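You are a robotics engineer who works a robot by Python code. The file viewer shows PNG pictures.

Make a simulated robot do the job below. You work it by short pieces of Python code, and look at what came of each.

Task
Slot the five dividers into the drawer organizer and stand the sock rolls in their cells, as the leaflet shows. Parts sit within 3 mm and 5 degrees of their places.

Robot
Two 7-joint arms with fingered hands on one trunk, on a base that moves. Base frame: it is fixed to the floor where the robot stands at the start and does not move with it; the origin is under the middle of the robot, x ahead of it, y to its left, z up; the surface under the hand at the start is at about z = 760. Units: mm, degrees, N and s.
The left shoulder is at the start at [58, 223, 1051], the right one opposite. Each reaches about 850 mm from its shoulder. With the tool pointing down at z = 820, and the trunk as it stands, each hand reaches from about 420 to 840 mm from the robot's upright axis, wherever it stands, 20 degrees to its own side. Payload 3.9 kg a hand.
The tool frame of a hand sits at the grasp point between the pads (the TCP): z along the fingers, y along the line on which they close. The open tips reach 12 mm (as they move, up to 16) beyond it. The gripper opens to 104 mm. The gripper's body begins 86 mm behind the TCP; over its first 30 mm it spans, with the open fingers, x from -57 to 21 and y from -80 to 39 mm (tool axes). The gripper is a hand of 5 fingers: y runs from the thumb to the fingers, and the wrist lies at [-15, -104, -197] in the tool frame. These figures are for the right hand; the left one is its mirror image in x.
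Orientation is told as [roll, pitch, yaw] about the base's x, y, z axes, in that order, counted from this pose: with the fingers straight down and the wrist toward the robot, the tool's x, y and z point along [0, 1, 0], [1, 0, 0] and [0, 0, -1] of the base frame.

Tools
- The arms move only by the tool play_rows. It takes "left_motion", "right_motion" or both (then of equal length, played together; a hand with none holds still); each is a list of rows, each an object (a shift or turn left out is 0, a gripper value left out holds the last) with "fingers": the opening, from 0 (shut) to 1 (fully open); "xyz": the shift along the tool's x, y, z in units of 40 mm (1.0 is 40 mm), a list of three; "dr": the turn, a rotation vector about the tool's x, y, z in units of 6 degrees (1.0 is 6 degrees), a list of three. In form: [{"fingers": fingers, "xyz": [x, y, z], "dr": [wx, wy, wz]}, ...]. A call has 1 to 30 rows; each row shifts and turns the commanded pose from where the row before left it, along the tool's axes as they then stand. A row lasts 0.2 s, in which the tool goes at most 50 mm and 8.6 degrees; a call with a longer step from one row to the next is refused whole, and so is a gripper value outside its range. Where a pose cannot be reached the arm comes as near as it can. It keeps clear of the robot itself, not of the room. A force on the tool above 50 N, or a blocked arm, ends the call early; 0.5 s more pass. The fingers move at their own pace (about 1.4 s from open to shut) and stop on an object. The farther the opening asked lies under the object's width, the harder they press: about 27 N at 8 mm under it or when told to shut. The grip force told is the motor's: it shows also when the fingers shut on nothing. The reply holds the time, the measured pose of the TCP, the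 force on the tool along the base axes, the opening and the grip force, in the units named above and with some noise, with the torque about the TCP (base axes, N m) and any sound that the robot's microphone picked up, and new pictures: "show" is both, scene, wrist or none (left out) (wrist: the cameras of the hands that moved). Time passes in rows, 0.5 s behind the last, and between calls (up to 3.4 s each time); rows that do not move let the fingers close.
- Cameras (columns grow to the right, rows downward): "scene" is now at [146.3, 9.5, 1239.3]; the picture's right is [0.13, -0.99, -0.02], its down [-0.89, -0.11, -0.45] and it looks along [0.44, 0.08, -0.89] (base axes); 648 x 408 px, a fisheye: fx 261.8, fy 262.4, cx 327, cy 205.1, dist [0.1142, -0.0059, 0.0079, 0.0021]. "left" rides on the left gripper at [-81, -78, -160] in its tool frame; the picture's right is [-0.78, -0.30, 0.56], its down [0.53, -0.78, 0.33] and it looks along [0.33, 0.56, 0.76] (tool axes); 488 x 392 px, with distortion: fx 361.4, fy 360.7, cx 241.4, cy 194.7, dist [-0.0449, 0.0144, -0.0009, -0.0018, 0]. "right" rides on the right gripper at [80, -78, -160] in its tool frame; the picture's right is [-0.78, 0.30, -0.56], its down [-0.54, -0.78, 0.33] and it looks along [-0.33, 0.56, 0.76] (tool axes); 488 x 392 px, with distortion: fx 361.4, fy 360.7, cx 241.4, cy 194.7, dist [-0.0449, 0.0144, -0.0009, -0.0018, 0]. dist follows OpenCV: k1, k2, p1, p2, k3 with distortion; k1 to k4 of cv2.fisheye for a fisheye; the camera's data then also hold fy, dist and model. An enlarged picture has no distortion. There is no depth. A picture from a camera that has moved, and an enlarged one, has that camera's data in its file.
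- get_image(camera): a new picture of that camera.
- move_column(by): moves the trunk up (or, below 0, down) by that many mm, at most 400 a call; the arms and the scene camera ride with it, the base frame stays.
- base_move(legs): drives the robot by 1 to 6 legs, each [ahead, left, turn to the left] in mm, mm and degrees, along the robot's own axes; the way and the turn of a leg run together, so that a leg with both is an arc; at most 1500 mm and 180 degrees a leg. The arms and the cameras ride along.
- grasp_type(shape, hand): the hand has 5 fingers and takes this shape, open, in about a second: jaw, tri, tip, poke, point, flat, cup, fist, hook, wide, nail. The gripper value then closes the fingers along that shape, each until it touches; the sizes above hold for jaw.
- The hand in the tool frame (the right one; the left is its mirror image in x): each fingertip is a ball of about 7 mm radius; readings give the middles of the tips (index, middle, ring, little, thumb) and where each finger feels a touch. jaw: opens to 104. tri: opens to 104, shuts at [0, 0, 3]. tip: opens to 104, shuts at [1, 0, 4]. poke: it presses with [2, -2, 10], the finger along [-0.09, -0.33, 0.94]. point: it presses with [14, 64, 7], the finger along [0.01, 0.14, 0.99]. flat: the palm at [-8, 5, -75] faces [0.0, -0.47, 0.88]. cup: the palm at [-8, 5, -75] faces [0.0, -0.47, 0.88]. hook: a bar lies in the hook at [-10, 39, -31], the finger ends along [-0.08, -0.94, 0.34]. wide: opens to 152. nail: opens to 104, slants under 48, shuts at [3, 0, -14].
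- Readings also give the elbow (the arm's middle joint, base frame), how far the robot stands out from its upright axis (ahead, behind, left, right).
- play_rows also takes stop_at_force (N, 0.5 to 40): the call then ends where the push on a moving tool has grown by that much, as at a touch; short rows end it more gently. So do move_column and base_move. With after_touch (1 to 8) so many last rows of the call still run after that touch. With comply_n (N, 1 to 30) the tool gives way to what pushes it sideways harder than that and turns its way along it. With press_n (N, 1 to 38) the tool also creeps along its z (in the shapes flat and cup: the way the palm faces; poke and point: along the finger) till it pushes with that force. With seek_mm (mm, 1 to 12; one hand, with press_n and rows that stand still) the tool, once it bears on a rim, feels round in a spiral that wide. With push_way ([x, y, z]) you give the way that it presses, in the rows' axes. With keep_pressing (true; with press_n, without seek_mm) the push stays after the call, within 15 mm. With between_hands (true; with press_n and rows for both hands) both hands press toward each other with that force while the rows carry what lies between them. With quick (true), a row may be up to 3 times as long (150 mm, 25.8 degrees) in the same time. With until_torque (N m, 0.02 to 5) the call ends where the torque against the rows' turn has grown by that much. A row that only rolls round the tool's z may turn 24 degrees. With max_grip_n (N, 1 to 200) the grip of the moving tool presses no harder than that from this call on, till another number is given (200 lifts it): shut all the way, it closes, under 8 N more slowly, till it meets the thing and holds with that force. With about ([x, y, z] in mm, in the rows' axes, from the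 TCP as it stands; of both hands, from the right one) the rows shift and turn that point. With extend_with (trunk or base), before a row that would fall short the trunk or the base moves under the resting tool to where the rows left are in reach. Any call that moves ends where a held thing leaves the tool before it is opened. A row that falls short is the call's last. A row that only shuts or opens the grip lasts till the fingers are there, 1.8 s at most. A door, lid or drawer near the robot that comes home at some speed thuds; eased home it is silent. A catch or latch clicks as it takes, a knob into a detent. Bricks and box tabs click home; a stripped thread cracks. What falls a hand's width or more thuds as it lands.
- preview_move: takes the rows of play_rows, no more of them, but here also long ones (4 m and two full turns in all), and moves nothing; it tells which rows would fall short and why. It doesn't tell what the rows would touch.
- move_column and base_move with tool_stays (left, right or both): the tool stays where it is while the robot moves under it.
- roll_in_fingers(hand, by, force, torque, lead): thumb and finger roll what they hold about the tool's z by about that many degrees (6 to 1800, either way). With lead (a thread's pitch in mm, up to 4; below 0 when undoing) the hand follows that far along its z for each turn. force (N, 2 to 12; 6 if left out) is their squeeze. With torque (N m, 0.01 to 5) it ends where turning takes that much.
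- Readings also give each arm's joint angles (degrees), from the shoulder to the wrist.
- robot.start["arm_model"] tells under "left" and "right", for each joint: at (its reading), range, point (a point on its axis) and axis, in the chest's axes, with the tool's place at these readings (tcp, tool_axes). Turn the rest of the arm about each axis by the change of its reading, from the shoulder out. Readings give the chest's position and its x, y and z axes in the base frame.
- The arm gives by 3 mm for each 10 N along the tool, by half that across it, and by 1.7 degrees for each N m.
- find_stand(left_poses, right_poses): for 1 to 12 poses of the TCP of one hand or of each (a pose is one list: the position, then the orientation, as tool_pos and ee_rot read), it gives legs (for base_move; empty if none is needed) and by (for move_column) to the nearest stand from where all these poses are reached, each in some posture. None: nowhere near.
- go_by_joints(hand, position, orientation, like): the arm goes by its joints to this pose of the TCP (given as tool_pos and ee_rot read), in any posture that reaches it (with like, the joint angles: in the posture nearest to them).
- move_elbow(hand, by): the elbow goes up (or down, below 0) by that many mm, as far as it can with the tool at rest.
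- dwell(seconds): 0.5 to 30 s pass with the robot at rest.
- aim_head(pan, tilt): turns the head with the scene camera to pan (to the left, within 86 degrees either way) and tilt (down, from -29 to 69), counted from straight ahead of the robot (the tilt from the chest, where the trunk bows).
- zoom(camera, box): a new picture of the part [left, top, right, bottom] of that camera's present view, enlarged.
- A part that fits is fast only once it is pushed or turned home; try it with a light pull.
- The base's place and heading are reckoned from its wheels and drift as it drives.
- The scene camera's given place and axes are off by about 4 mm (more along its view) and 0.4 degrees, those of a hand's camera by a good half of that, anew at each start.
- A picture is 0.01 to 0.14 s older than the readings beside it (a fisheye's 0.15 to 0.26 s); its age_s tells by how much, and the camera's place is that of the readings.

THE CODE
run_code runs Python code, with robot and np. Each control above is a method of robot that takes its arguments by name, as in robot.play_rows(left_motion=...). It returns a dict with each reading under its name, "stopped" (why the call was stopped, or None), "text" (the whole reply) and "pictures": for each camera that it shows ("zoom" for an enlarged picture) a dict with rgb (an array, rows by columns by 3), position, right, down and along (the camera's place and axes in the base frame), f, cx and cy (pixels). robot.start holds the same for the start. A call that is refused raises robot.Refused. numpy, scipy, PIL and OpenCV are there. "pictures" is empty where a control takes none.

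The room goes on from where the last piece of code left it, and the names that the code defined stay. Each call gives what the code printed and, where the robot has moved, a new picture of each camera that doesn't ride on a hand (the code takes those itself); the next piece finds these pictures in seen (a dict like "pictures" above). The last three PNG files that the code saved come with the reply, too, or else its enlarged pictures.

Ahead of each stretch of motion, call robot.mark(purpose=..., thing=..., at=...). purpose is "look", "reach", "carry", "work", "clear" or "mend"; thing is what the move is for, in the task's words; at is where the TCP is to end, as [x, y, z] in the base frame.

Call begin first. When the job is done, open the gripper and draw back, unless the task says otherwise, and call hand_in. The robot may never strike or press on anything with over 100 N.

Request:
begin()

```text
The code runs in /workdir/runs/start0.
t: 0.0
left_tool_pos: [524.4, 139.1, 1065.3]
left_ee_rot: [0.0, 0.1, 0.0]
left_force: [-0.3, -0.3, -0.3]
left_ft_torque: [0.02, -0.02, -0.04]
left_width: 103.8
left_grasp_force: 0.2
left_shape: jaw
left_fingertips: [[-5.7, 57.9, 3.2], [11.2, 59.0, 4.1], [27.9, 60.4, 0.3], [43.1, 56.6, -18.7], [-0.5, -58.9, 1.8]]
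left_joint angles: [99.3, 29.3, -47.7, 103.1, 60.6, -115.3, 54.8]
left_elbow: [349.6, 370.6, 1064.5]
right_tool_pos: [394.5, -188.7, 991.7]
right_ee_rot: [0.0, 0.1, -0.1]
right_force: [-0.5, 0.0, 0.3]
right_ft_torque: [0.01, -0.01, 0.0]
right_width: 103.9
right_grasp_force: 0.1
right_shape: jaw
right_fingertips: [[6.3, 58.5, 2.9], [-10.6, 59.0, 4.0], [-28.1, 59.5, -0.4], [-43.2, 57.0, -19.0], [0.0, -59.5, 1.6]]
right_joint angles: [92.3, 49.6, -45.9, 136.8, 75.6, -114.2, 73.3]
right_elbow: [280.9, -463.3, 1038.9]
trunk travel left (down, up): [-175.0, 216.0]
robot x, y, heading: [0.9, -2.3, -0.1]
stands out: [600.0, 424.0, 447.0, 540.0]
chest position: [20.5, -0.7, 1056.1]
chest axes: [[0.9857, 0.0001, -0.1685], [0.0, 1.0, 0.0004], [0.1685, -0.0004, 0.9857]]
head pan, tilt: [7.8, 53.8]
at 0 s; pictures: scene
```

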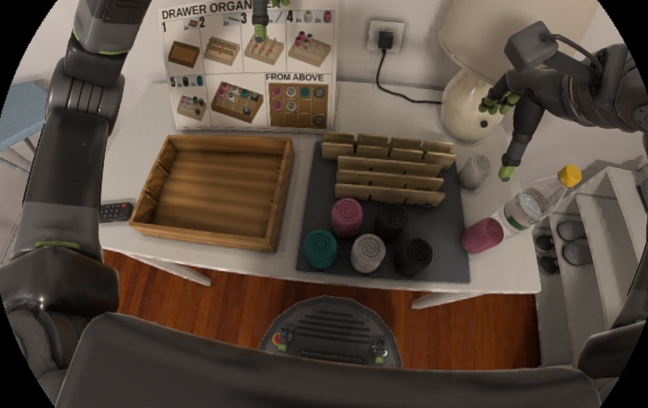

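```python
print(robot.start.keys())
print({k:v for k,v in robot.start['pictures']['scene'].items() if k!='rgb'})
print(robot.start['arm_model'])
from PIL import Image
def sv(p,name):
    Image.fromarray(np.asarray(p['rgb']).astype(np.uint8)).save(name)
r=robot.zoom(camera='scene',box=[150,0,345,135]);print({k:v for k,v in r['pictures']['zoom'].items() if k!='rgb'}); sv(r['pictures']['zoom'],'z1.png');print(r['pictures']['zoom']['rgb'].shape)
r=robot.zoom(camera='scene',box=[290,120,520,290]); sv(r['pictures']['zoom'],'z2.png')
r=robot.zoom(camera='scene',box=[120,120,310,265]); sv(r['pictures']['zoom'],'z3.png')
```

```text
dict_keys(['stopped', 'text', 't', 'left_tool_pos', 'left_ee_rot', 'left_force', 'left_ft_torque', 'left_width', 'left_grasp_force', 'left_shape', 'left_fingertips', 'left_joint angles', 'left_elbow', 'right_tool_pos', 'right_ee_rot', 'right_force', 'right_ft_torque', 'right_width', 'right_grasp_force', 'right_shape', 'right_fingertips', 'right_joint angles', 'right_elbow', 'trunk travel left (down, up)', 'robot x, y, heading', 'stands out', 'chest position', 'chest axes', 'head pan, tilt', 'pictures', 'arm_model'])
{'position': array([ 146.3,    9.5, 1239.3]), 'right': array([ 0.133 , -0.9908, -0.0231]), 'down': array([-0.8878, -0.1087, -0.4472]), 'along': array([ 0.4406,  0.08  , -0.8941]), 'f': 261.8, 'cx': 327.0, 'cy': 205.1, 'fy': 262.4, 'dist': array([ 0.1142, -0.0059,  0.0079,  0.0021]), 'model': 'fisheye', 'age_s': 0.223}
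{'left': {'at': [99.32, 29.33, -47.68, 103.06, 60.64, -115.29, 54.78], 'range': [[-66.0, 170.0], [-23.0, 147.0], [-147.0, 147.0], [2.0, 144.0], [-164.0, 164.0], [-115.0, 115.0], [-172.0, 172.0]], 'point': [[37.9, 154.0, 0.3], [37.9, 223.5, 0.3], [122.4, 271.6, 14.3], [324.5, 371.1, 61.5], [346.9, 306.3, 132.7], [356.4, 154.4, 271.0], [396.4, 154.4, 233.3]], 'axis': [[-0.0001, -1.0, 0.0004], [-0.1639, 0.0004, 0.9865], [-0.86, -0.4899, -0.1427], [0.4465, -0.5873, -0.6751], [-0.0461, 0.7384, -0.6728], [-0.5598, -0.577, -0.5948], [-0.7283, 0.0003, 0.6852]], 'slides': [False, False, False, False, False, False, False], 'tcp': [492.7, 139.4, 94.3], 'tool_axes': [[0.0, 1.0, -0.0004], [0.9856, 0.0001, 0.1693], [0.1693, -0.0004, -0.9856]]}, 'right': {'at': [92.25, 49.61, -45.85, 136.8, 75.65, -114.21, 73.26], 'range': [[-66.0, 170.0], [-23.0, 147.0], [-147.0, 147.0], [2.0, 144.0], [-164.0, 164.0], [-115.0, 115.0], [-172.0, 172.0]], 'point': [[37.8, -153.1, 0.4], [37.8, -222.6, 0.5], [101.4, -297.5, 3.1], [260.3, -462.8, 23.7], [265.3, -381.9, 80.2], [241.1, -202.3, 177.3], [281.1, -202.3, 139.6]], 'axis': [[-0.0001, -1.0, 0.0004], [0.0412, -0.0004, -0.9991], [0.6474, -0.7617, 0.027], [-0.5597, -0.451, 0.6952], [-0.1177, 0.8737, 0.472], [0.6559, -0.2884, 0.6975], [0.7283, -0.001, -0.6853]], 'slides': [False, False, False, False, False, False, False], 'tcp': [377.4, -187.5, 0.5], 'tool_axes': [[0.001, 1.0, -0.0004], [0.9856, -0.0009, 0.1692], [0.1692, -0.0005, -0.9856]]}}
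{'position': array([ 146.3,    9.5, 1239.3]), 'right': array([ 0.133 , -0.9908, -0.0231]), 'down': array([-0.8878, -0.1087, -0.4472]), 'along': array([ 0.4406,  0.08  , -0.8941]), 'f': 667.4, 'cx': 594.4, 'cy': 758.2, 'age_s': 0.223}
(648, 648, 3)
at 0 s; pictures: z1.png, z2.png, z3.png
```

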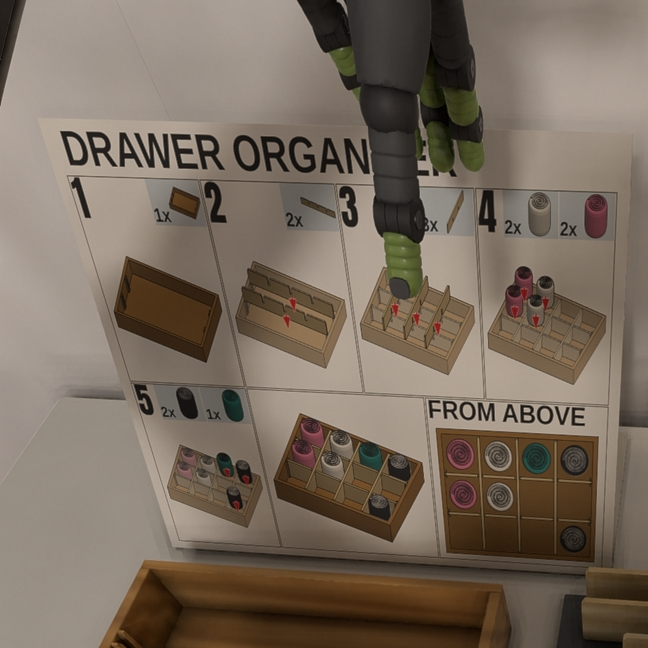

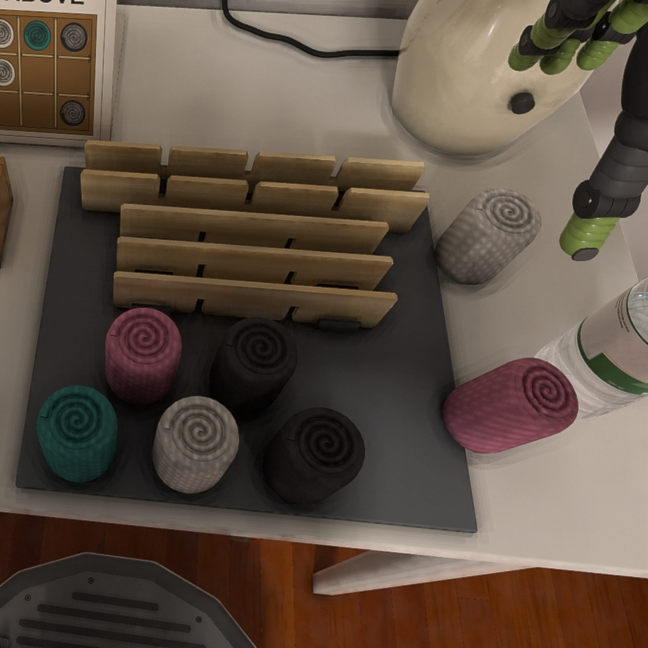

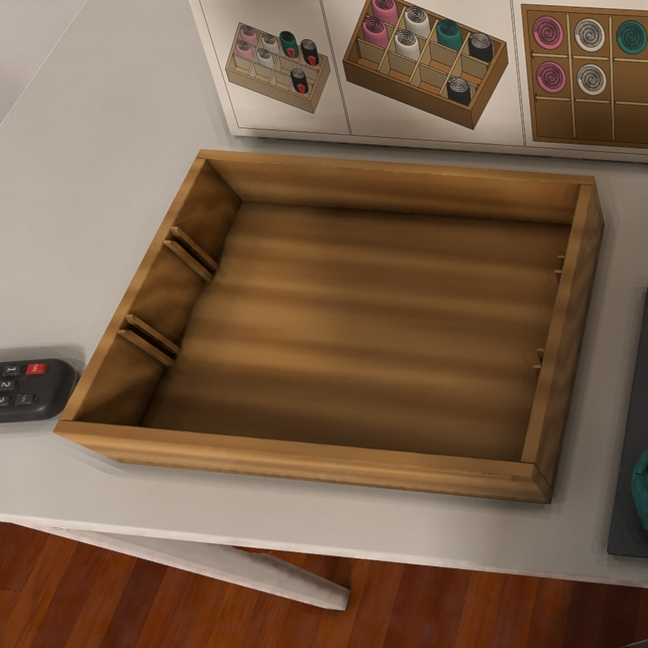

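```python
r=robot.zoom(camera='scene',box=[255,60,345,135]); sv(r['pictures']['zoom'],'z1.png')
r=robot.zoom(camera='scene',box=[195,5,295,75]); sv(r['pictures']['zoom'],'z2.png')
r=robot.zoom(camera='scene',box=[275,0,345,70]); sv(r['pictures']['zoom'],'z3.png')
```

```text
at 0 s; pictures: z1.png, z2.png, z3.png
```

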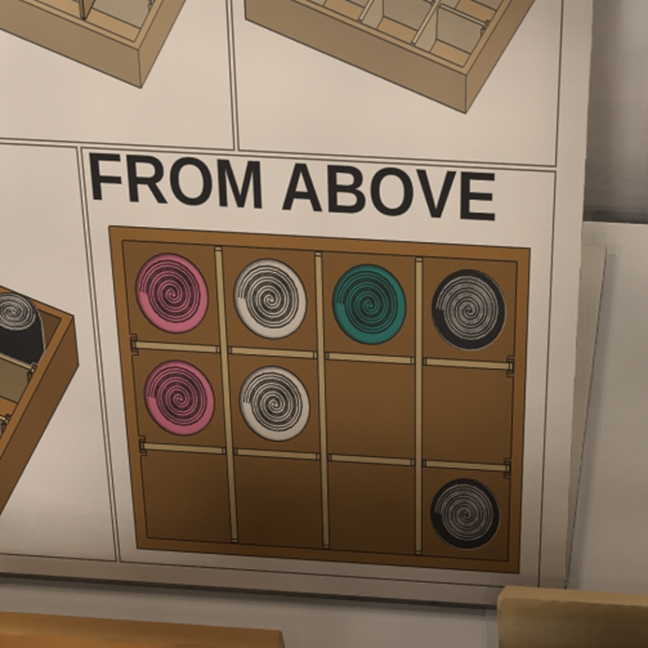

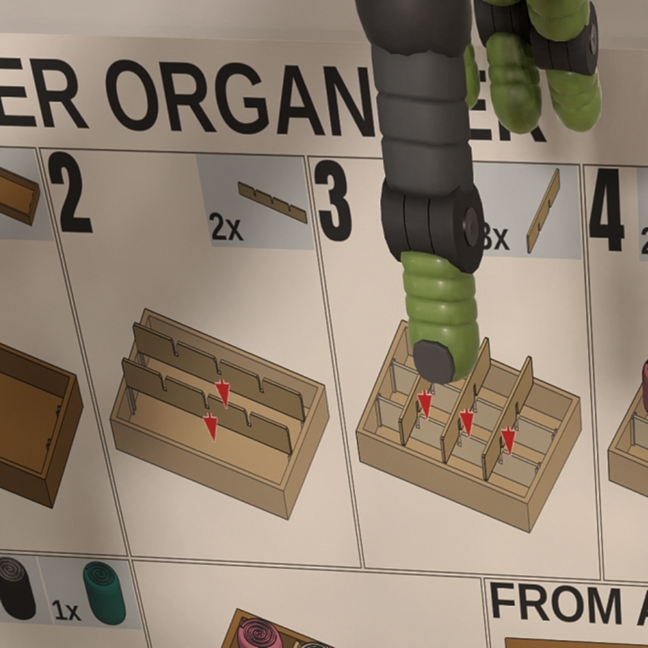

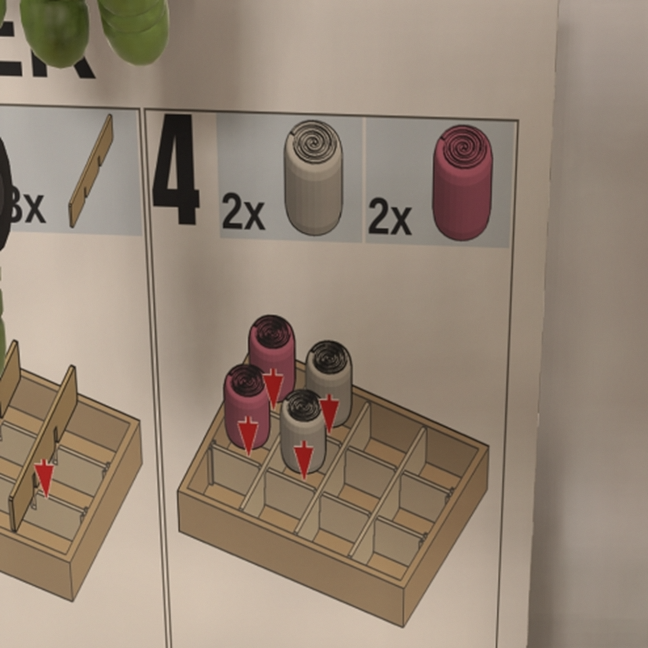

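```python
pl=robot.get_image(camera='left')['pictures']['left']; pr=robot.get_image(camera='right')['pictures']['right']
sv(pl,'l.png'); sv(pr,'r.png')
print({k:v for k,v in pl.items() if k!='rgb'});print({k:v for k,v in pr.items() if k!='rgb'})
r=robot.zoom(camera='scene',box=[315,120,465,220]); sv(r['pictures']['zoom'],'z3.png')
```

```text
{'position': array([ 447.6,   57.6, 1224.1]), 'right': array([-0.2959, -0.7768, -0.5559]), 'down': array([-0.7782,  0.5336, -0.3314]), 'along': array([ 0.5541,  0.3345, -0.7623]), 'f': 361.4, 'cx': 241.4, 'cy': 194.7, 'fy': 360.7, 'dist': array([-0.0449,  0.0144, -0.0009, -0.0018,  0.    ]), 'model': 'radial', 'age_s': 0.043}
{'position': array([ 316.2, -109.5, 1152.3]), 'right': array([ 0.295 , -0.7769,  0.5562]), 'down': array([-0.7787, -0.5328, -0.3313]), 'along': array([ 0.5538, -0.3354, -0.7622]), 'f': 361.4, 'cx': 241.4, 'cy': 194.7, 'fy': 360.7, 'dist': array([-0.0449,  0.0144, -0.0009, -0.0018,  0.    ]), 'model': 'radial', 'age_s': 0.056}
at 0 s; pictures: l.png, r.png, z3.png
```

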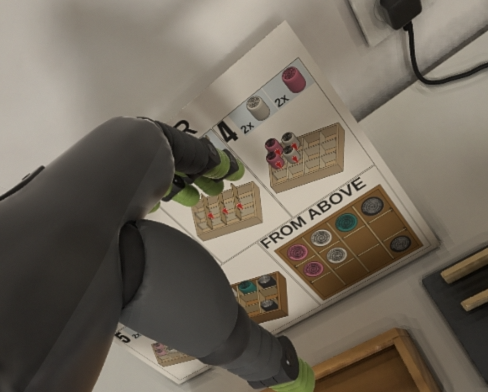

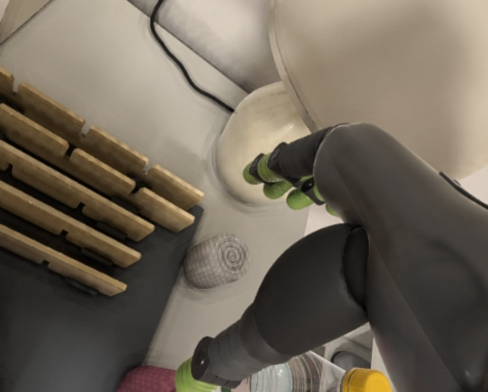

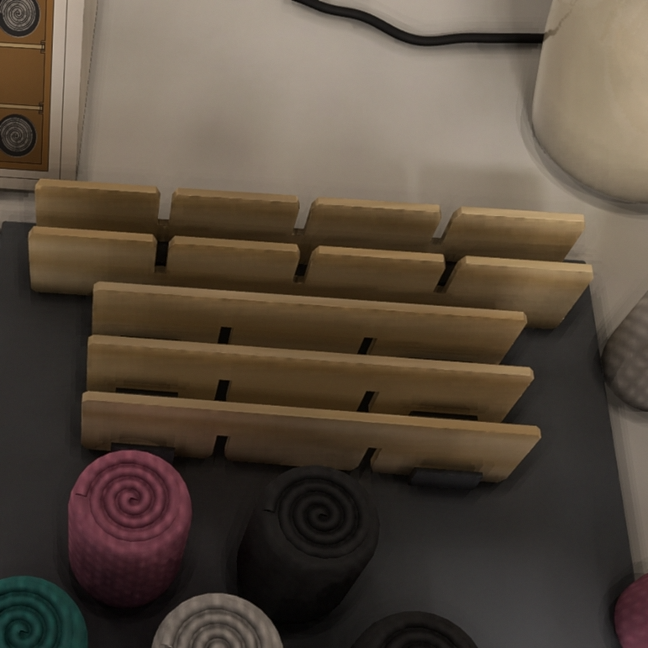

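```python
import cv2, pickle
from PIL import ImageDraw
from scipy.spatial.transform import Rotation as Rot
from scipy.optimize import least_squares
def camR(p): return np.array([p['right'],p['down'],p['along']],float)
def ray(p,u,v):
    f=p['f'];fy=p.get('fy',f)
    if 'dist' in p and p.get('dist') is not None:
        K=np.array([[f,0,p['cx']],[0,fy,p['cy']],[0,0,1.]])
        pt=np.array([[[u,v]]],float)
        if p['model']=='fisheye': x,y=cv2.fisheye.undistortPoints(pt,K,np.array(p['dist'],float))[0,0]
        else: x,y=cv2.undistortPoints(pt,K,np.array(p['dist'],float))[0,0]
    else: x,y=(u-p['cx'])/f,(v-p['cy'])/fy
    d=camR(p).T@np.array([x,y,1.]); return np.array(p['position'],float),d/np.linalg.norm(d)
def onz(p,u,v,z):
    o,d=ray(p,u,v); return o+d*(z-o[2])/d[2]
def proj(p,X):
    X=np.atleast_2d(np.array(X,float)); c=(camR(p)@(X-np.array(p['position'])).T).T
    f=p['f'];fy=p.get('fy',f)
    if 'dist' in p and p.get('dist') is not None:
        K=np.array([[f,0,p['cx']],[0,fy,p['cy']],[0,0,1.]])
        if p['model']=='fisheye': return cv2.fisheye.projectPoints(c.reshape(-1,1,3),np.zeros(3),np.zeros(3),K,np.array(p['dist'],float))[0].reshape(-1,2)
        return cv2.projectPoints(c.reshape(-1,1,3),np.zeros(3),np.zeros(3),K,np.array(p['dist'],float))[0].reshape(-1,2)
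    return np.stack([c[:,0]/c[:,2]*f+p['cx'],c[:,1]/c[:,2]*fy+p['cy']],1)
def tri(*obs):
    A=np.zeros((3,3));b=np.zeros(3);rs=[]
    for p,u,v in obs:
        o,d=ray(p,u,v);M=np.eye(3)-np.outer(d,d);A+=M;b+=M@o;rs.append((o,M))
    X=np.linalg.solve(A,b)
    return X.round(1),[round(float(np.linalg.norm(M@(X-o))),1) for o,M in rs]
def zm(cam,box,name=None):
    p=robot.zoom(camera=cam,box=list(map(int,box)))['pictures']['zoom']
    if name: sv(p,name)
    return p
def crop(p,box,name,s=4,pts=None,grid=True,gain=1.0):
    a=np.clip(np.asarray(p['rgb']).astype(float)*gain,0,255).astype(np.uint8)
    im=Image.fromarray(a).crop(box).resize(((box[2]-box[0])*s,(box[3]-box[1])*s),Image.BICUBIC)
    d=ImageDraw.Draw(im)
    if grid:
        st=10 if s>=5 else 20
        for x in range((box[0]//st+1)*st,box[2],st):
            d.line([((x-box[0]+.5)*s,0),((x-box[0]+.5)*s,6)],fill='cyan'); d.text(((x-box[0]+.5)*s-8,7),str(x),fill='cyan')
        for y in range((box[1]//st+1)*st,box[3],st):
            d.line([(0,(y-box[1]+.5)*s),(6,(y-box[1]+.5)*s)],fill='cyan'); d.text((7,(y-box[1]+.5)*s-5),str(y),fill='cyan')
    if pts is not None:
        for u,v in pts:
            x=(u-box[0]+.5)*s;y=(v-box[1]+.5)*s
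            d.ellipse([x-2,y-2,x+2,y+2],outline='lime')
    im.save(name)
S_div=zm('scene',[315,120,465,220])
S_divL=zm('scene',[315,125,385,205],'z1.png')
S_divR=zm('scene',[400,135,470,215],'z2.png')
R_divR=zm('right',[60,150,220,310],'z3.png')
```

```text
at 0 s; pictures: z1.png, z2.png, z3.png
```

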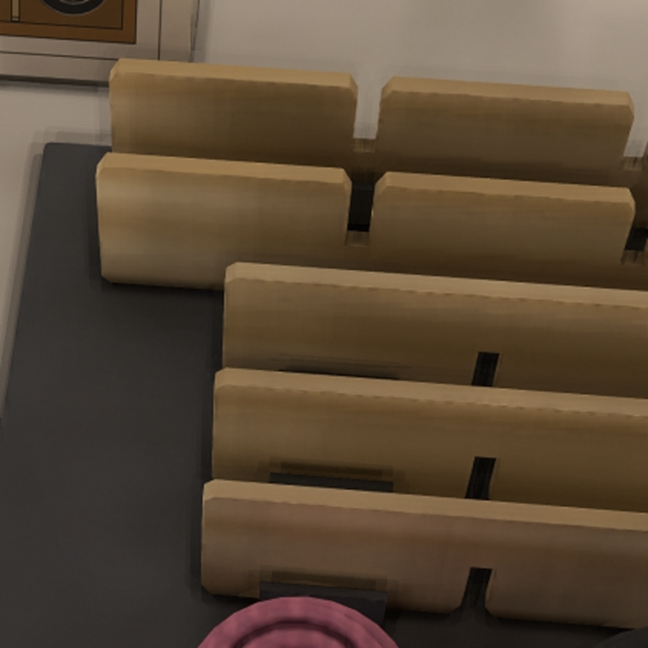

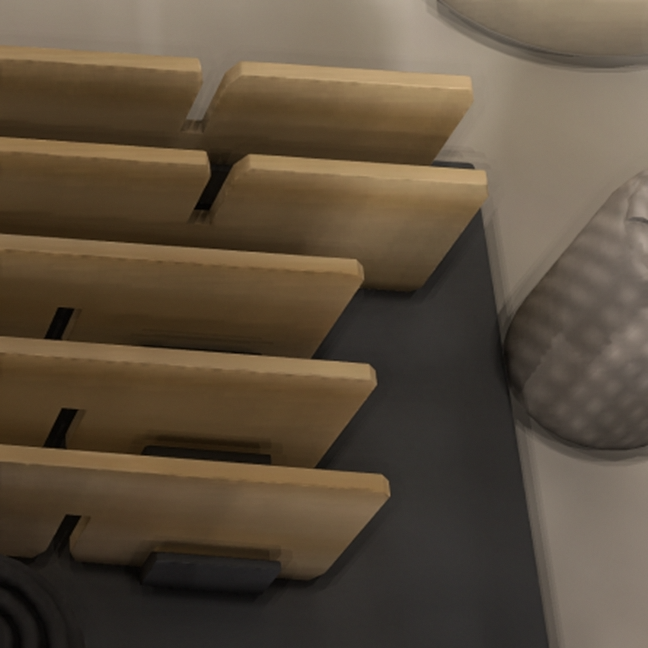

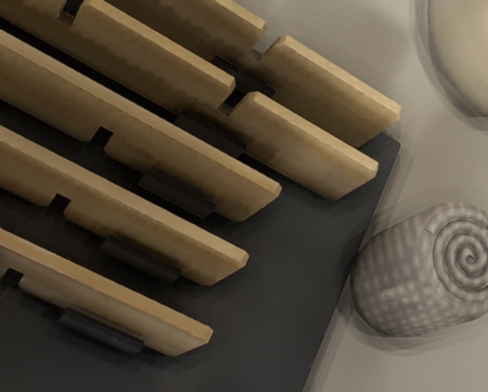

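```python
R_a=zm('right',[130,150,215,235],'z1.png')
R_b=zm('right',[85,215,170,300],'z2.png')
R_c=zm('right',[0,60,110,170],'z3.png')
print(R_a['rgb'].shape,R_a['f'])
```

```text
(392, 488, 3) 1656.9
at 0 s; pictures: z1.png, z2.png, z3.png
```

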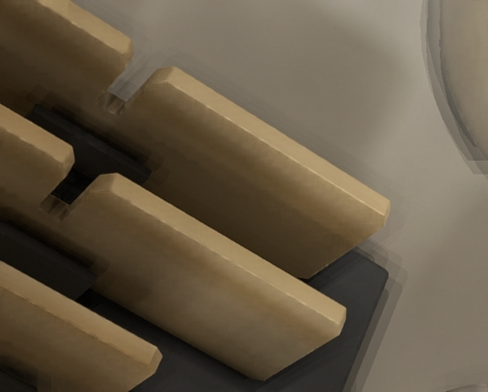

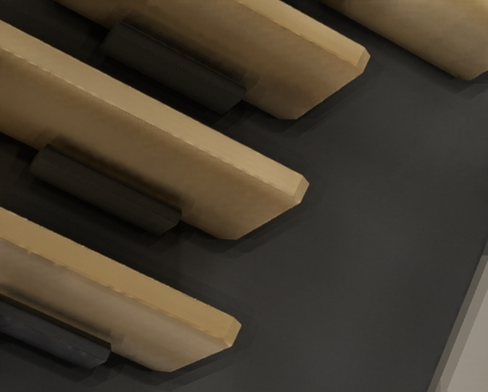

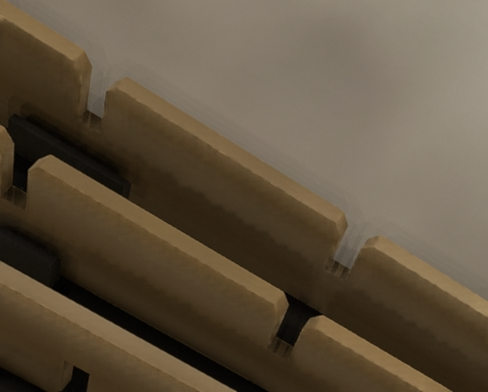

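```python
print('far long top right far corner',tri((S_divR,469,76),(R_a,386,199)))
print('near long top right far corner',tri((S_divR,484,170),(R_a,343,307)))
print('far long slot3 right far corner',tri((S_divR,241,61),(R_a,173,66)))
print('near long slot3 right far corner',tri((S_divR,249,154),(R_a,116,173)))
print('near long bottom right',tri((S_divR,416,291),(R_a,262,381)))
print('mat corner',tri((S_divR,473,163),(R_a,388,272)))
print('s3 top right far',tri((S_divR,356,258),(R_b,365,48)))
print('s2 top right far',tri((S_divR,370,364),(R_b,303,175)))
print('s1 top right far',tri((S_divR,383,474),(R_b,235,318)))
print('s1 bottom right',tri((S_divR,311,579),(R_b,169,371)))
print('far long slot1 right far corner',tri((S_divL,390,76),(R_c,126,79)))
print('near long slot1 right far corner',tri((S_divL,385,172),(R_c,51,154)))
S_boxL=zm('scene',[125,128,215,248],'z1.png')
S_boxR=zm('scene',[230,128,305,258],'z2.png')
L_box=zm('left',[300,250,488,392],'z3.png')
```

```text
far long top right far corner (array([ 536.8, -209.8,  813.3]), [4.7, 4.7])
near long top right far corner (array([ 503. , -210.1,  815.5]), [4.9, 4.9])
far long slot3 right far corner (array([ 538.9, -149.6,  808.4]), [4.6, 4.6])
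near long slot3 right far corner (array([ 504.7, -150. ,  810.5]), [4.7, 4.7])
near long bottom right (array([ 500.3, -213.8,  763.6]), [5.6, 5.6])
mat corner (array([ 547.9, -233.3,  765. ]), [5.4, 5.4])
s3 top right far (array([ 470.8, -175.4,  814.3]), [5.2, 5.2])
s2 top right far (array([ 437.8, -176.1,  815.5]), [4.8, 4.8])
s1 top right far (array([ 404.8, -176.4,  817.6]), [5.0, 5.0])
s1 bottom right (array([ 402.2, -179.1,  764.3]), [6.0, 6.0])
far long slot1 right far corner (array([5.359e+02, 6.000e-01, 8.062e+02]), [4.4, 4.4])
near long slot1 right far corner (array([ 5.027e+02, -6.000e-01,  8.073e+02]), [3.9, 3.9])
at 0 s; pictures: z1.png, z2.png, z3.png
```

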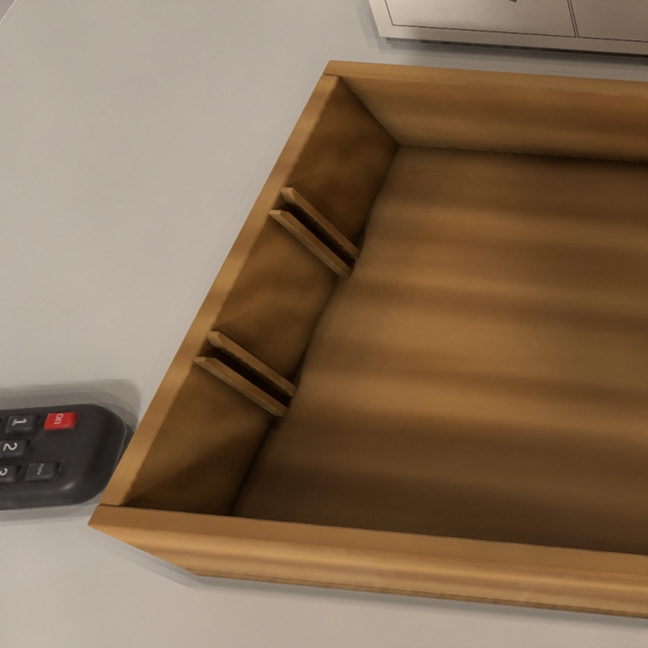

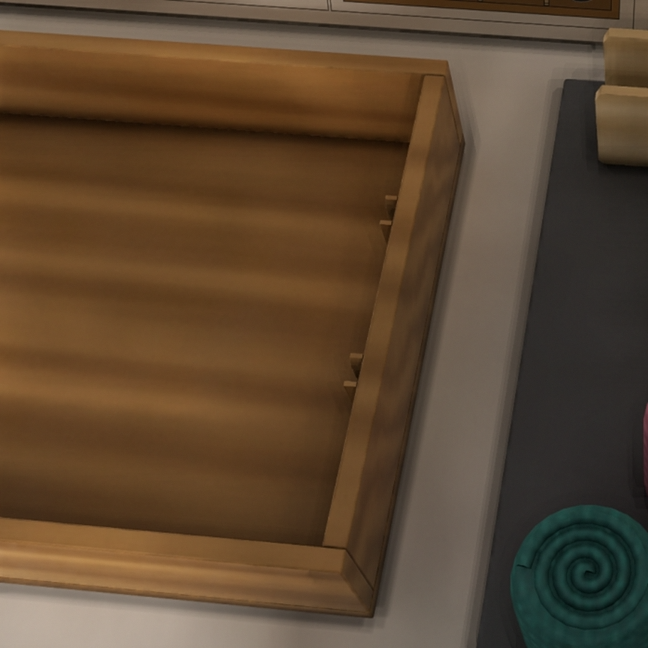

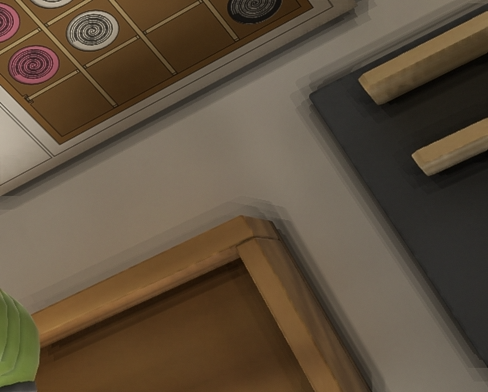

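```python
st=robot.start
R0=np.array([[0,1,0],[1,0,0],[0,0,-1.]]).T
def Rof(rpy): return Rot.from_euler('xyz',rpy,degrees=True).as_matrix()@R0
def rpyof(R): return Rot.from_matrix(R@R0.T).as_euler('xyz',degrees=True)
def tips(r,h): return np.array(r[h+'_tool_pos'])+(Rof(r[h+'_ee_rot'])@np.array(r[h+'_fingertips']).T).T
print('box far right top outer',tri((S_boxR,446,61),(L_box,243,215)))
print('box far right top inner',tri((S_boxR,423,74),(L_box,237,247)))
print('mat far left',tri((S_boxR,565,80),(L_box,311,95)), tri((S_divL,46,143),(L_box,311,95)))
print('far long top left far',tri((S_divL,119,58),(L_box,365,73)))
print('near long top left far',tri((S_divL,108,152),(L_box,417,151)))
for z in (815,820,825):
  print(z,[onz(p,u,v,z).round(1) for p,u,v in [(S_boxR,446,61),(S_boxR,343,573),(S_boxL,88,524),(S_boxL,328,61)]])
print([onz(p,u,v,760).round(1) for p,u,v in [(S_boxR,465,145),(S_boxR,373,617),(S_boxL,200,584)]])
S_rh=zm('scene',[470,80,550,190]); S_lh=zm('scene',[235,0,305,55])
crop(S_rh,[0,0,648,648],'z1.png',s=1,pts=proj(S_rh,tips(st,'right')),grid=False)
crop(S_lh,[0,0,648,648],'z2.png',s=1,pts=proj(S_lh,tips(st,'left')),grid=False)
S_all=zm('scene',[400,0,648,300],'z3.png')
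```

```text
box far right top outer (array([493.9, 133.7, 827.6]), [6.5, 6.5])
box far right top inner (array([484.4, 141.4, 829.1]), [6.6, 6.6])
mat far left (array([532.1,  91.3, 777.3]), [6.8, 6.8]) (array([532. ,  91.2, 777.9]), [6.9, 6.9])
far long top left far (array([521.1,  67.1, 827.5]), [6.9, 6.9])
near long top left far (array([490. ,  66.6, 827.1]), [6.0, 6.0])
815 [array([504. , 144.3, 815. ]), array([269.6, 135.2, 815. ]), array([261. , 444.9, 815. ]), array([495.5, 454. , 815. ])]
820 [array([499.8, 142.8, 820. ]), array([268.2, 133.8, 820. ]), array([259.7, 439.8, 820. ]), array([491.4, 448.8, 820. ])]
825 [array([495.6, 141.2, 825. ]), array([266.7, 132.3, 825. ]), array([258.3, 434.6, 825. ]), array([487.3, 443.5, 825. ])]
[array([500.8, 142.7, 760. ]), array([269.4, 135.5, 760. ]), array([256.3, 438.8, 760. ])]
at 0 s; pictures: z1.png, z2.png, z3.png
```

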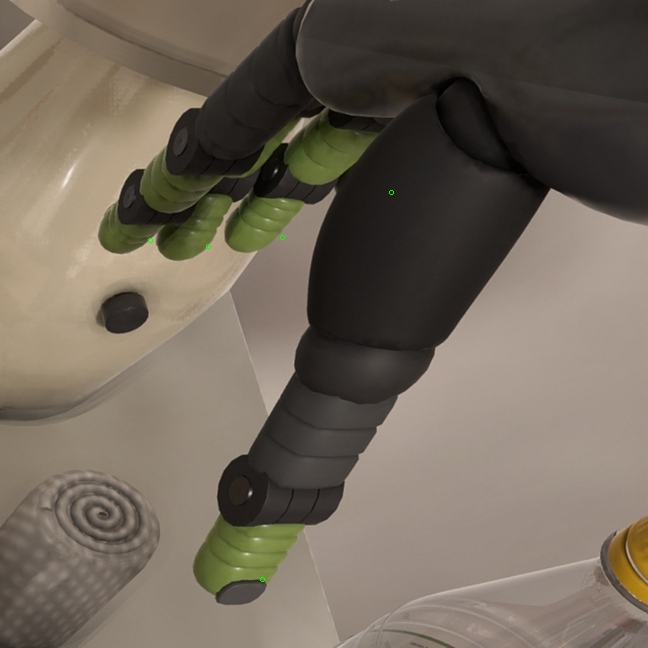

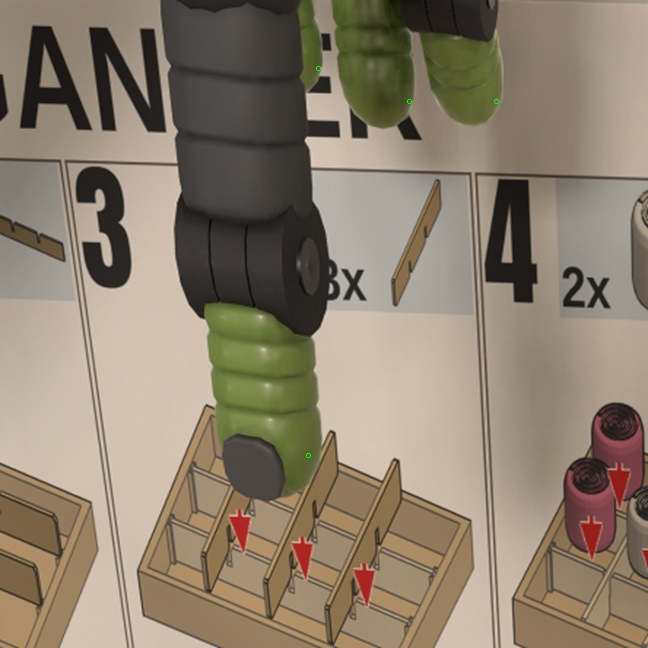

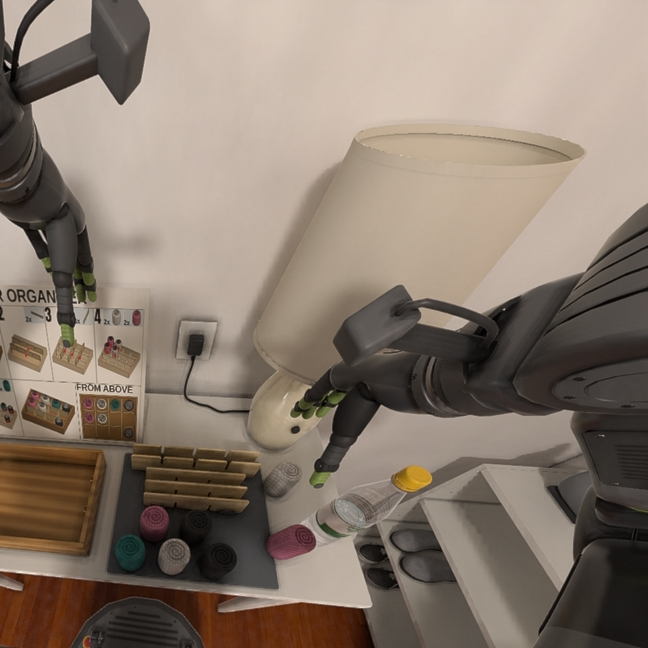

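```python
R_t1=zm('right',[230,130,330,220]); R_t2=zm('right',[160,320,260,392]); L_t1=zm('left',[155,130,255,220])
crop(R_t1,[0,0,488,392],'z1.png',s=2,pts=proj(R_t1,tips(st,'right')))
crop(L_t1,[0,0,488,392],'z2.png',s=2,pts=proj(L_t1,tips(st,'left')))
crop(R_t2,[0,0,488,392],'z3.png',s=2,pts=proj(R_t2,tips(st,'right')))
```

```text
at 0 s; pictures: z1.png, z2.png, z3.png
```

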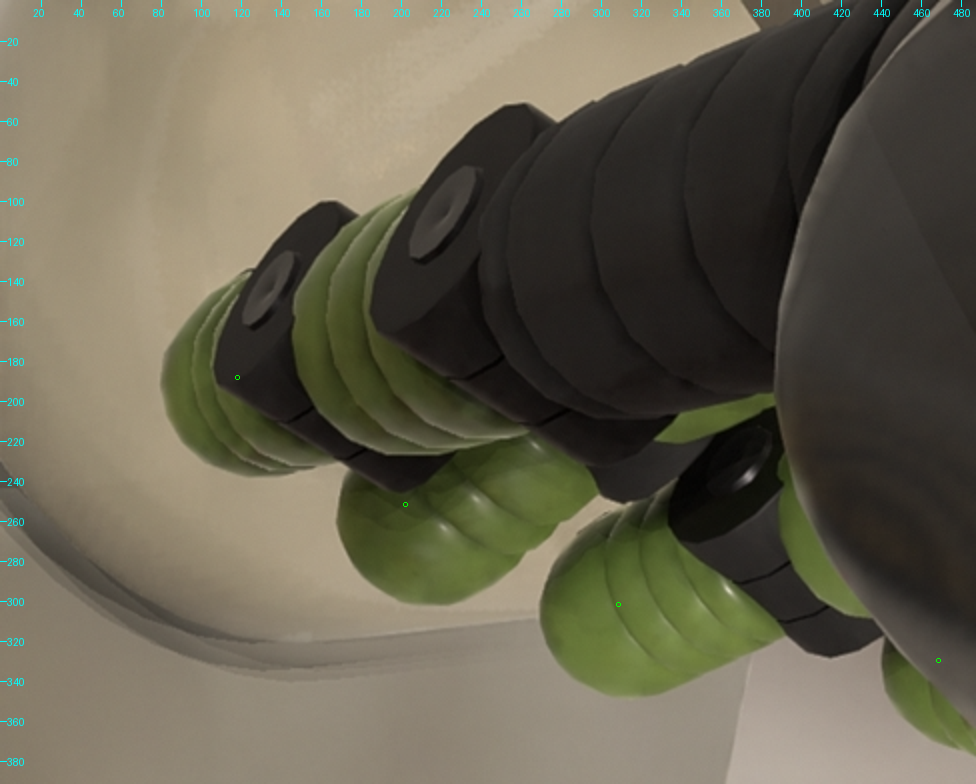

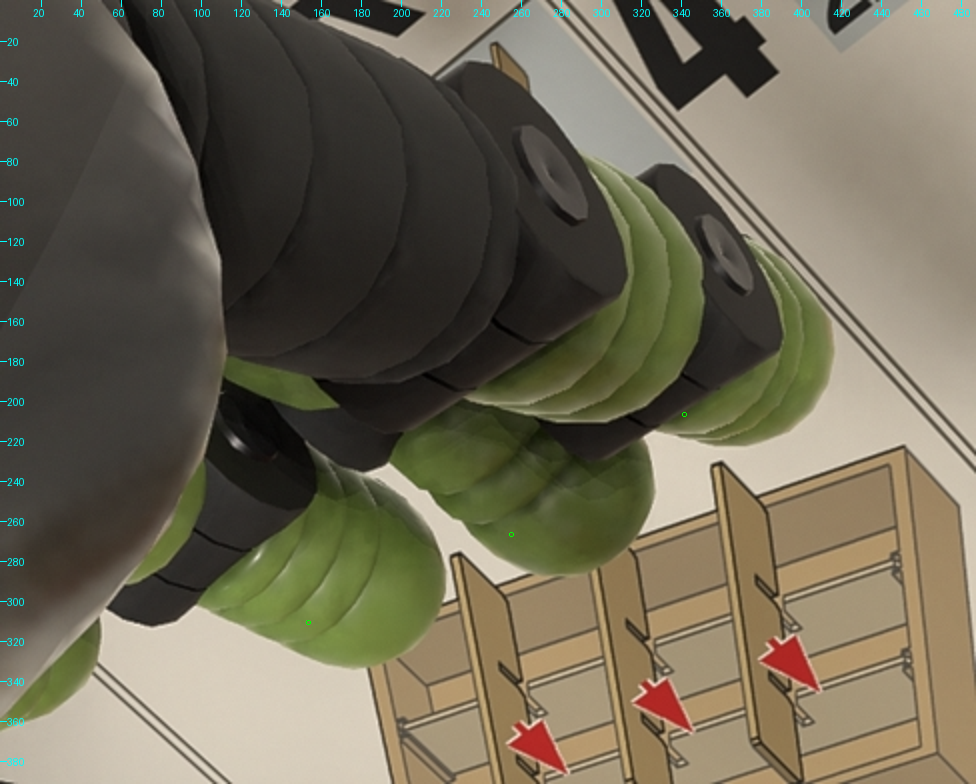

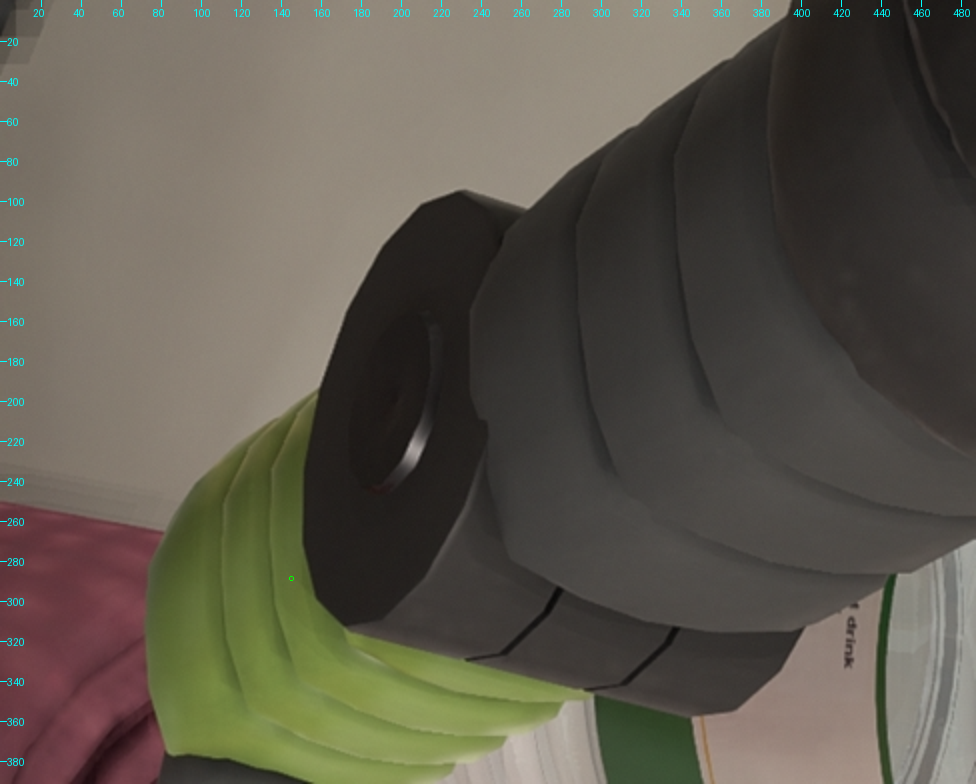

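```python
CAMS=['scene','left','right']
cal={c:np.zeros(6) for c in CAMS}
def fix(p,cam,c=None,extra=None):
    c=cal[cam] if c is None else c
    R=camR(p); 
    U,_,Vt=np.linalg.svd(R);R=U@Vt
    q=dict(p); q['position']=np.array(p['position'])+R.T@c[:3]
    R2=Rot.from_rotvec(np.radians(c[3:])).as_matrix().T@R
    if extra is not None:
        q['position']=q['position']+extra[:3]; R2=R2@Rot.from_rotvec(np.radians(extra[3:])).as_matrix().T
    q['right'],q['down'],q['along']=R2
    return q
OBS=[] # (name,cam,pic,u,v,sigma_px)
KN=[]
def ob(n,cam,p,u,v,s=2.0): OBS.append((n,cam,p,u,v,s))
def kn(X,cam,p,u,v,smm=1.0): KN.append((np.array(X),cam,p,u,v,smm))
tr=tips(st,'right');tl=tips(st,'left')
for i,uv in enumerate([(126,191),(213,256),(315,301)]): kn(tr[i],'right',R_t1,*uv,0.8)
for i,uv in enumerate([(371,177),(282,242),(177,288)]): kn(tl[i],'left',L_t1,*uv,0.8)
for i,uv in [(0,(120,231)),(1,(180,237)),(2,(248,229))]: kn(tr[i],'scene',S_rh,*uv,1.2)
kn(tr[4],'scene',S_rh,230,566,2)
for i,uv in [(0,(473,95)),(1,(382,96))]: kn(tl[i],'scene',S_lh,*uv,1.2)
kn(tl[4],'scene',S_lh,270,452,2)
for n,a,b in [('L2r',(469,76),(386,199)),('L1r',(484,170),(343,307)),('L2s3r',(241,61),(173,66)),('L1s3r',(249,154),(116,173)),('L1br',(416,291),(262,381)),('matFR',(473,163),(388,272))]:
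    ob(n,'scene',S_divR,*a);ob(n,'right',R_a,*b)
for n,a,b in [('S3r',(356,258),(365,48)),('S2r',(370,364),(303,175)),('S1r',(383,474),(235,318)),('S1br',(311,579),(169,371))]:
    ob(n,'scene',S_divR,*a);ob(n,'right',R_b,*b)
for n,a,b in [('L2s1r',(390,76),(126,79)),('L1s1r',(385,172),(51,154))]:
    ob(n,'scene',S_divL,*a);ob(n,'right',R_c,*b)
ob('boxFR','scene',S_boxR,446,61);ob('boxFR','left',L_box,243,215)
ob('boxFRi','scene',S_boxR,423,74);ob('boxFRi','left',L_box,237,247)
ob('matFL','scene',S_divL,46,143);ob('matFL','left',L_box,311,95)
ob('L2l','scene',S_divL,119,58);ob('L2l','left',L_box,365,73)
ob('L1l','scene',S_divL,108,152);ob('L1l','left',L_box,417,151)
ob('S3l','scene',S_divL,235,262);ob('S2l','scene',S_divL,224,368);ob('S1l','scene',S_divL,213,479)
ob('boxNR','scene',S_boxR,343,573);ob('boxNL','scene',S_boxL,88,524);ob('boxFL','scene',S_boxL,328,61)
ob('boxFRb','scene',S_boxR,465,145,3);ob('boxNRb','scene',S_boxR,373,617,3);ob('boxNLb','scene',S_boxL,200,584,5)
def cons0(P):
    r=[]
    top=['L2r','L1r','L2s3r','L1s3r','S3r','S2r','S1r','L2s1r','L1s1r','L2l','L1l','S3l','S2l','S1l']
    m=np.mean([P[n][2] for n in top]); r+=[(P[n][2]-m)/0.3 for n in top]
    bt=['boxFR','boxFRi','boxNR','boxNL','boxFL'];m=np.mean([P[n][2] for n in bt]); r+=[(P[n][2]-m)/0.2 for n in bt]
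    r.append((P['matFL'][2]-P['matFR'][2])/0.3)
    bb=['boxFRb','boxNRb','boxNLb'];m=np.mean([P[n][2] for n in bb]); r+=[(P[n][2]-m)/0.2 for n in bb]
    for n in ['boxFR','boxNR','boxNL']: r+=list((P[n][:2]-P[n+'b'][:2])/0.3)
    a=P['boxFR']-P['boxNR'];b=P['boxNL']-P['boxNR']
    r+=list((P['boxNR']+a+b-P['boxFL'])[:2]/0.3); r.append(a@b/np.linalg.norm(b)/0.3)
    r.append((m-760)/5)
    return r
def BA(cons,init=None,verbose=True):
    names=sorted({o[0] for o in OBS}); 
    X0=[]
    for n in names:
        o=[o for o in OBS if o[0]==n][0]; X0.append(onz(fix(o[2],o[1]),o[3],o[4],800))
    x0=np.concatenate([np.concatenate([cal[c] for c in CAMS]),np.ravel(X0)])
    pri={'scene':np.array([4,4,6,.4,.4,.4]),'left':np.array([2.5,2.5,3.5,.25,.25,.25]),'right':np.array([2.5,2.5,3.5,.25,.25,.25])}
    def res(x):
        C={c:x[6*i:6*i+6] for i,c in enumerate(CAMS)};P={n:x[18+3*i:21+3*i] for i,n in enumerate(names)}
        r=[];cache={}
        def g(p,cam):
            if id(p) not in cache: cache[id(p)]=fix(p,cam,C[cam])
            return cache[id(p)]
        for n,cam,p,u,v,s in OBS: r+=list((proj(g(p,cam),P[n])[0]-[u,v])/s)
        for X,cam,p,u,v,s in KN:
            q=g(p,cam);dep=(X-q['position'])@q['along']; r+=list((proj(q,X)[0]-[u,v])*dep/p['f']/s)
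        for c in CAMS: r+=list(C[c]/pri[c])
        r+=cons(P)
        return np.array(r)
    s=least_squares(res,x0,loss='soft_l1')
    x=s.x
    C={c:x[6*i:6*i+6] for i,c in enumerate(CAMS)};P={n:x[18+3*i:21+3*i] for i,n in enumerate(names)}
    if verbose:
        print('cost',s.cost);[print(c,C[c].round(2)) for c in CAMS];[print(n,P[n].round(1)) for n in names]
        rr=res(x);print(np.round(rr,1))
    return C,P
C,P=BA(cons0)
```

```text
cost 13.938415768641036
scene [ 3.06  1.34 -4.65 -0.36  0.24  0.2 ]
left [-3.13  3.08  2.65 -0.17 -0.25  0.2 ]
right [-1.23  0.06 -1.59  0.1   0.02  0.22]
L1br [ 496.7 -216.2  765.2]
L1l [491.6  67.7 818.6]
L1r [ 498.4 -211.8  818.7]
L1s1r [493.4  -4.7 818.6]
L1s3r [ 496.9 -150.8  818.7]
L2l [523.4  68.5 818.6]
L2r [ 530.3 -210.7  818.7]
L2s1r [524.9  -3.9 818.6]
L2s3r [ 528.8 -150.   818.7]
S1br [ 399.5 -181.8  764.2]
S1l [396.4  29.1 818.6]
S1r [ 401.7 -178.7  818.7]
S2l [428.2  30.  818.6]
S2r [ 433.7 -177.7  818.6]
S3l [460.3  30.7 818.6]
S3r [ 465.8 -176.8  818.6]
boxFL [486.7 440.5 821.6]
boxFR [494.9 135.6 821.6]
boxFRb [494.9 135.6 761.9]
boxFRi [485.8 144.  821.6]
boxNL [255.8 434.2 821.6]
boxNLb [255.7 434.2 761.9]
boxNR [264.  129.3 821.6]
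boxNRb [264.1 129.3 761.9]
matFL [534.4  93.1 768. ]
matFR [ 543.1 -235.1  768. ]
[-0.8 -0.1  0.6  0.5 -0.4 -0.   0.3  0.2 -0.5 -0.2  0.3  0.3 -0.3 -0.1
  0.2  0.2  0.3  0.3 -0.2 -0.4 -0.  -0.   0.   0.   0.2  0.3 -0.1 -0.3
 -0.4 -0.4  0.2  0.4 -0.2  0.1  0.1  0.   1.6  0.8 -0.6 -1.3  0.6  0.3
 -0.2 -0.7  0.2 -0.6 -0.3  0.3  0.6 -0.3  0.   0.2  0.5  0.5 -0.6  0.
  0.2 -0.  -0.2  0.2  0.5 -0.  -0.5  0.4 -0.6 -0.1  0.7 -0.5 -0.  -0.
 -0.  -0.   0.  -0.  -0.8 -0.7 -0.2  0.7  0.1  0.2  0.1 -0.   0.5  0.3
  0.1 -1.5 -0.1 -0.  -0.8 -0.4 -0.1  0.4 -0.2  0.4  0.  -0.2  0.4 -0.3
  0.4  0.2 -0.2  0.2  0.8 -0.  -0.3 -0.  -0.9 -0.2 -0.2 -0.4  0.8 -0.2
  0.8  0.3 -0.8 -0.9  0.6  0.5 -1.3  1.2  0.8 -0.7 -1.   0.8 -0.5  0.
 -0.5  0.4  0.1  0.9  0.1  0.   0.   0.   0.  -0.   0.  -0.1 -0.1  0.
 -0.   0.   0.   0.  -0.   0.1 -0.1  0.   0.  -0.  -0.   0.  -0.   0.
 -0.  -0.1 -0.1  0.1 -0.  -0.  -0.   0.2  0.4]
at 0 s; pictures: none, as the robot has not moved
```

```python
cal.update(C)
S_gL=zm('scene',[140,155,185,205],'z1.png'); S_gR=zm('scene',[262,160,302,215],'z2.png')
S_so=zm('scene',[295,190,440,285],'z3.png')
```

```text
at 0 s; pictures: z1.png, z2.png, z3.png
```

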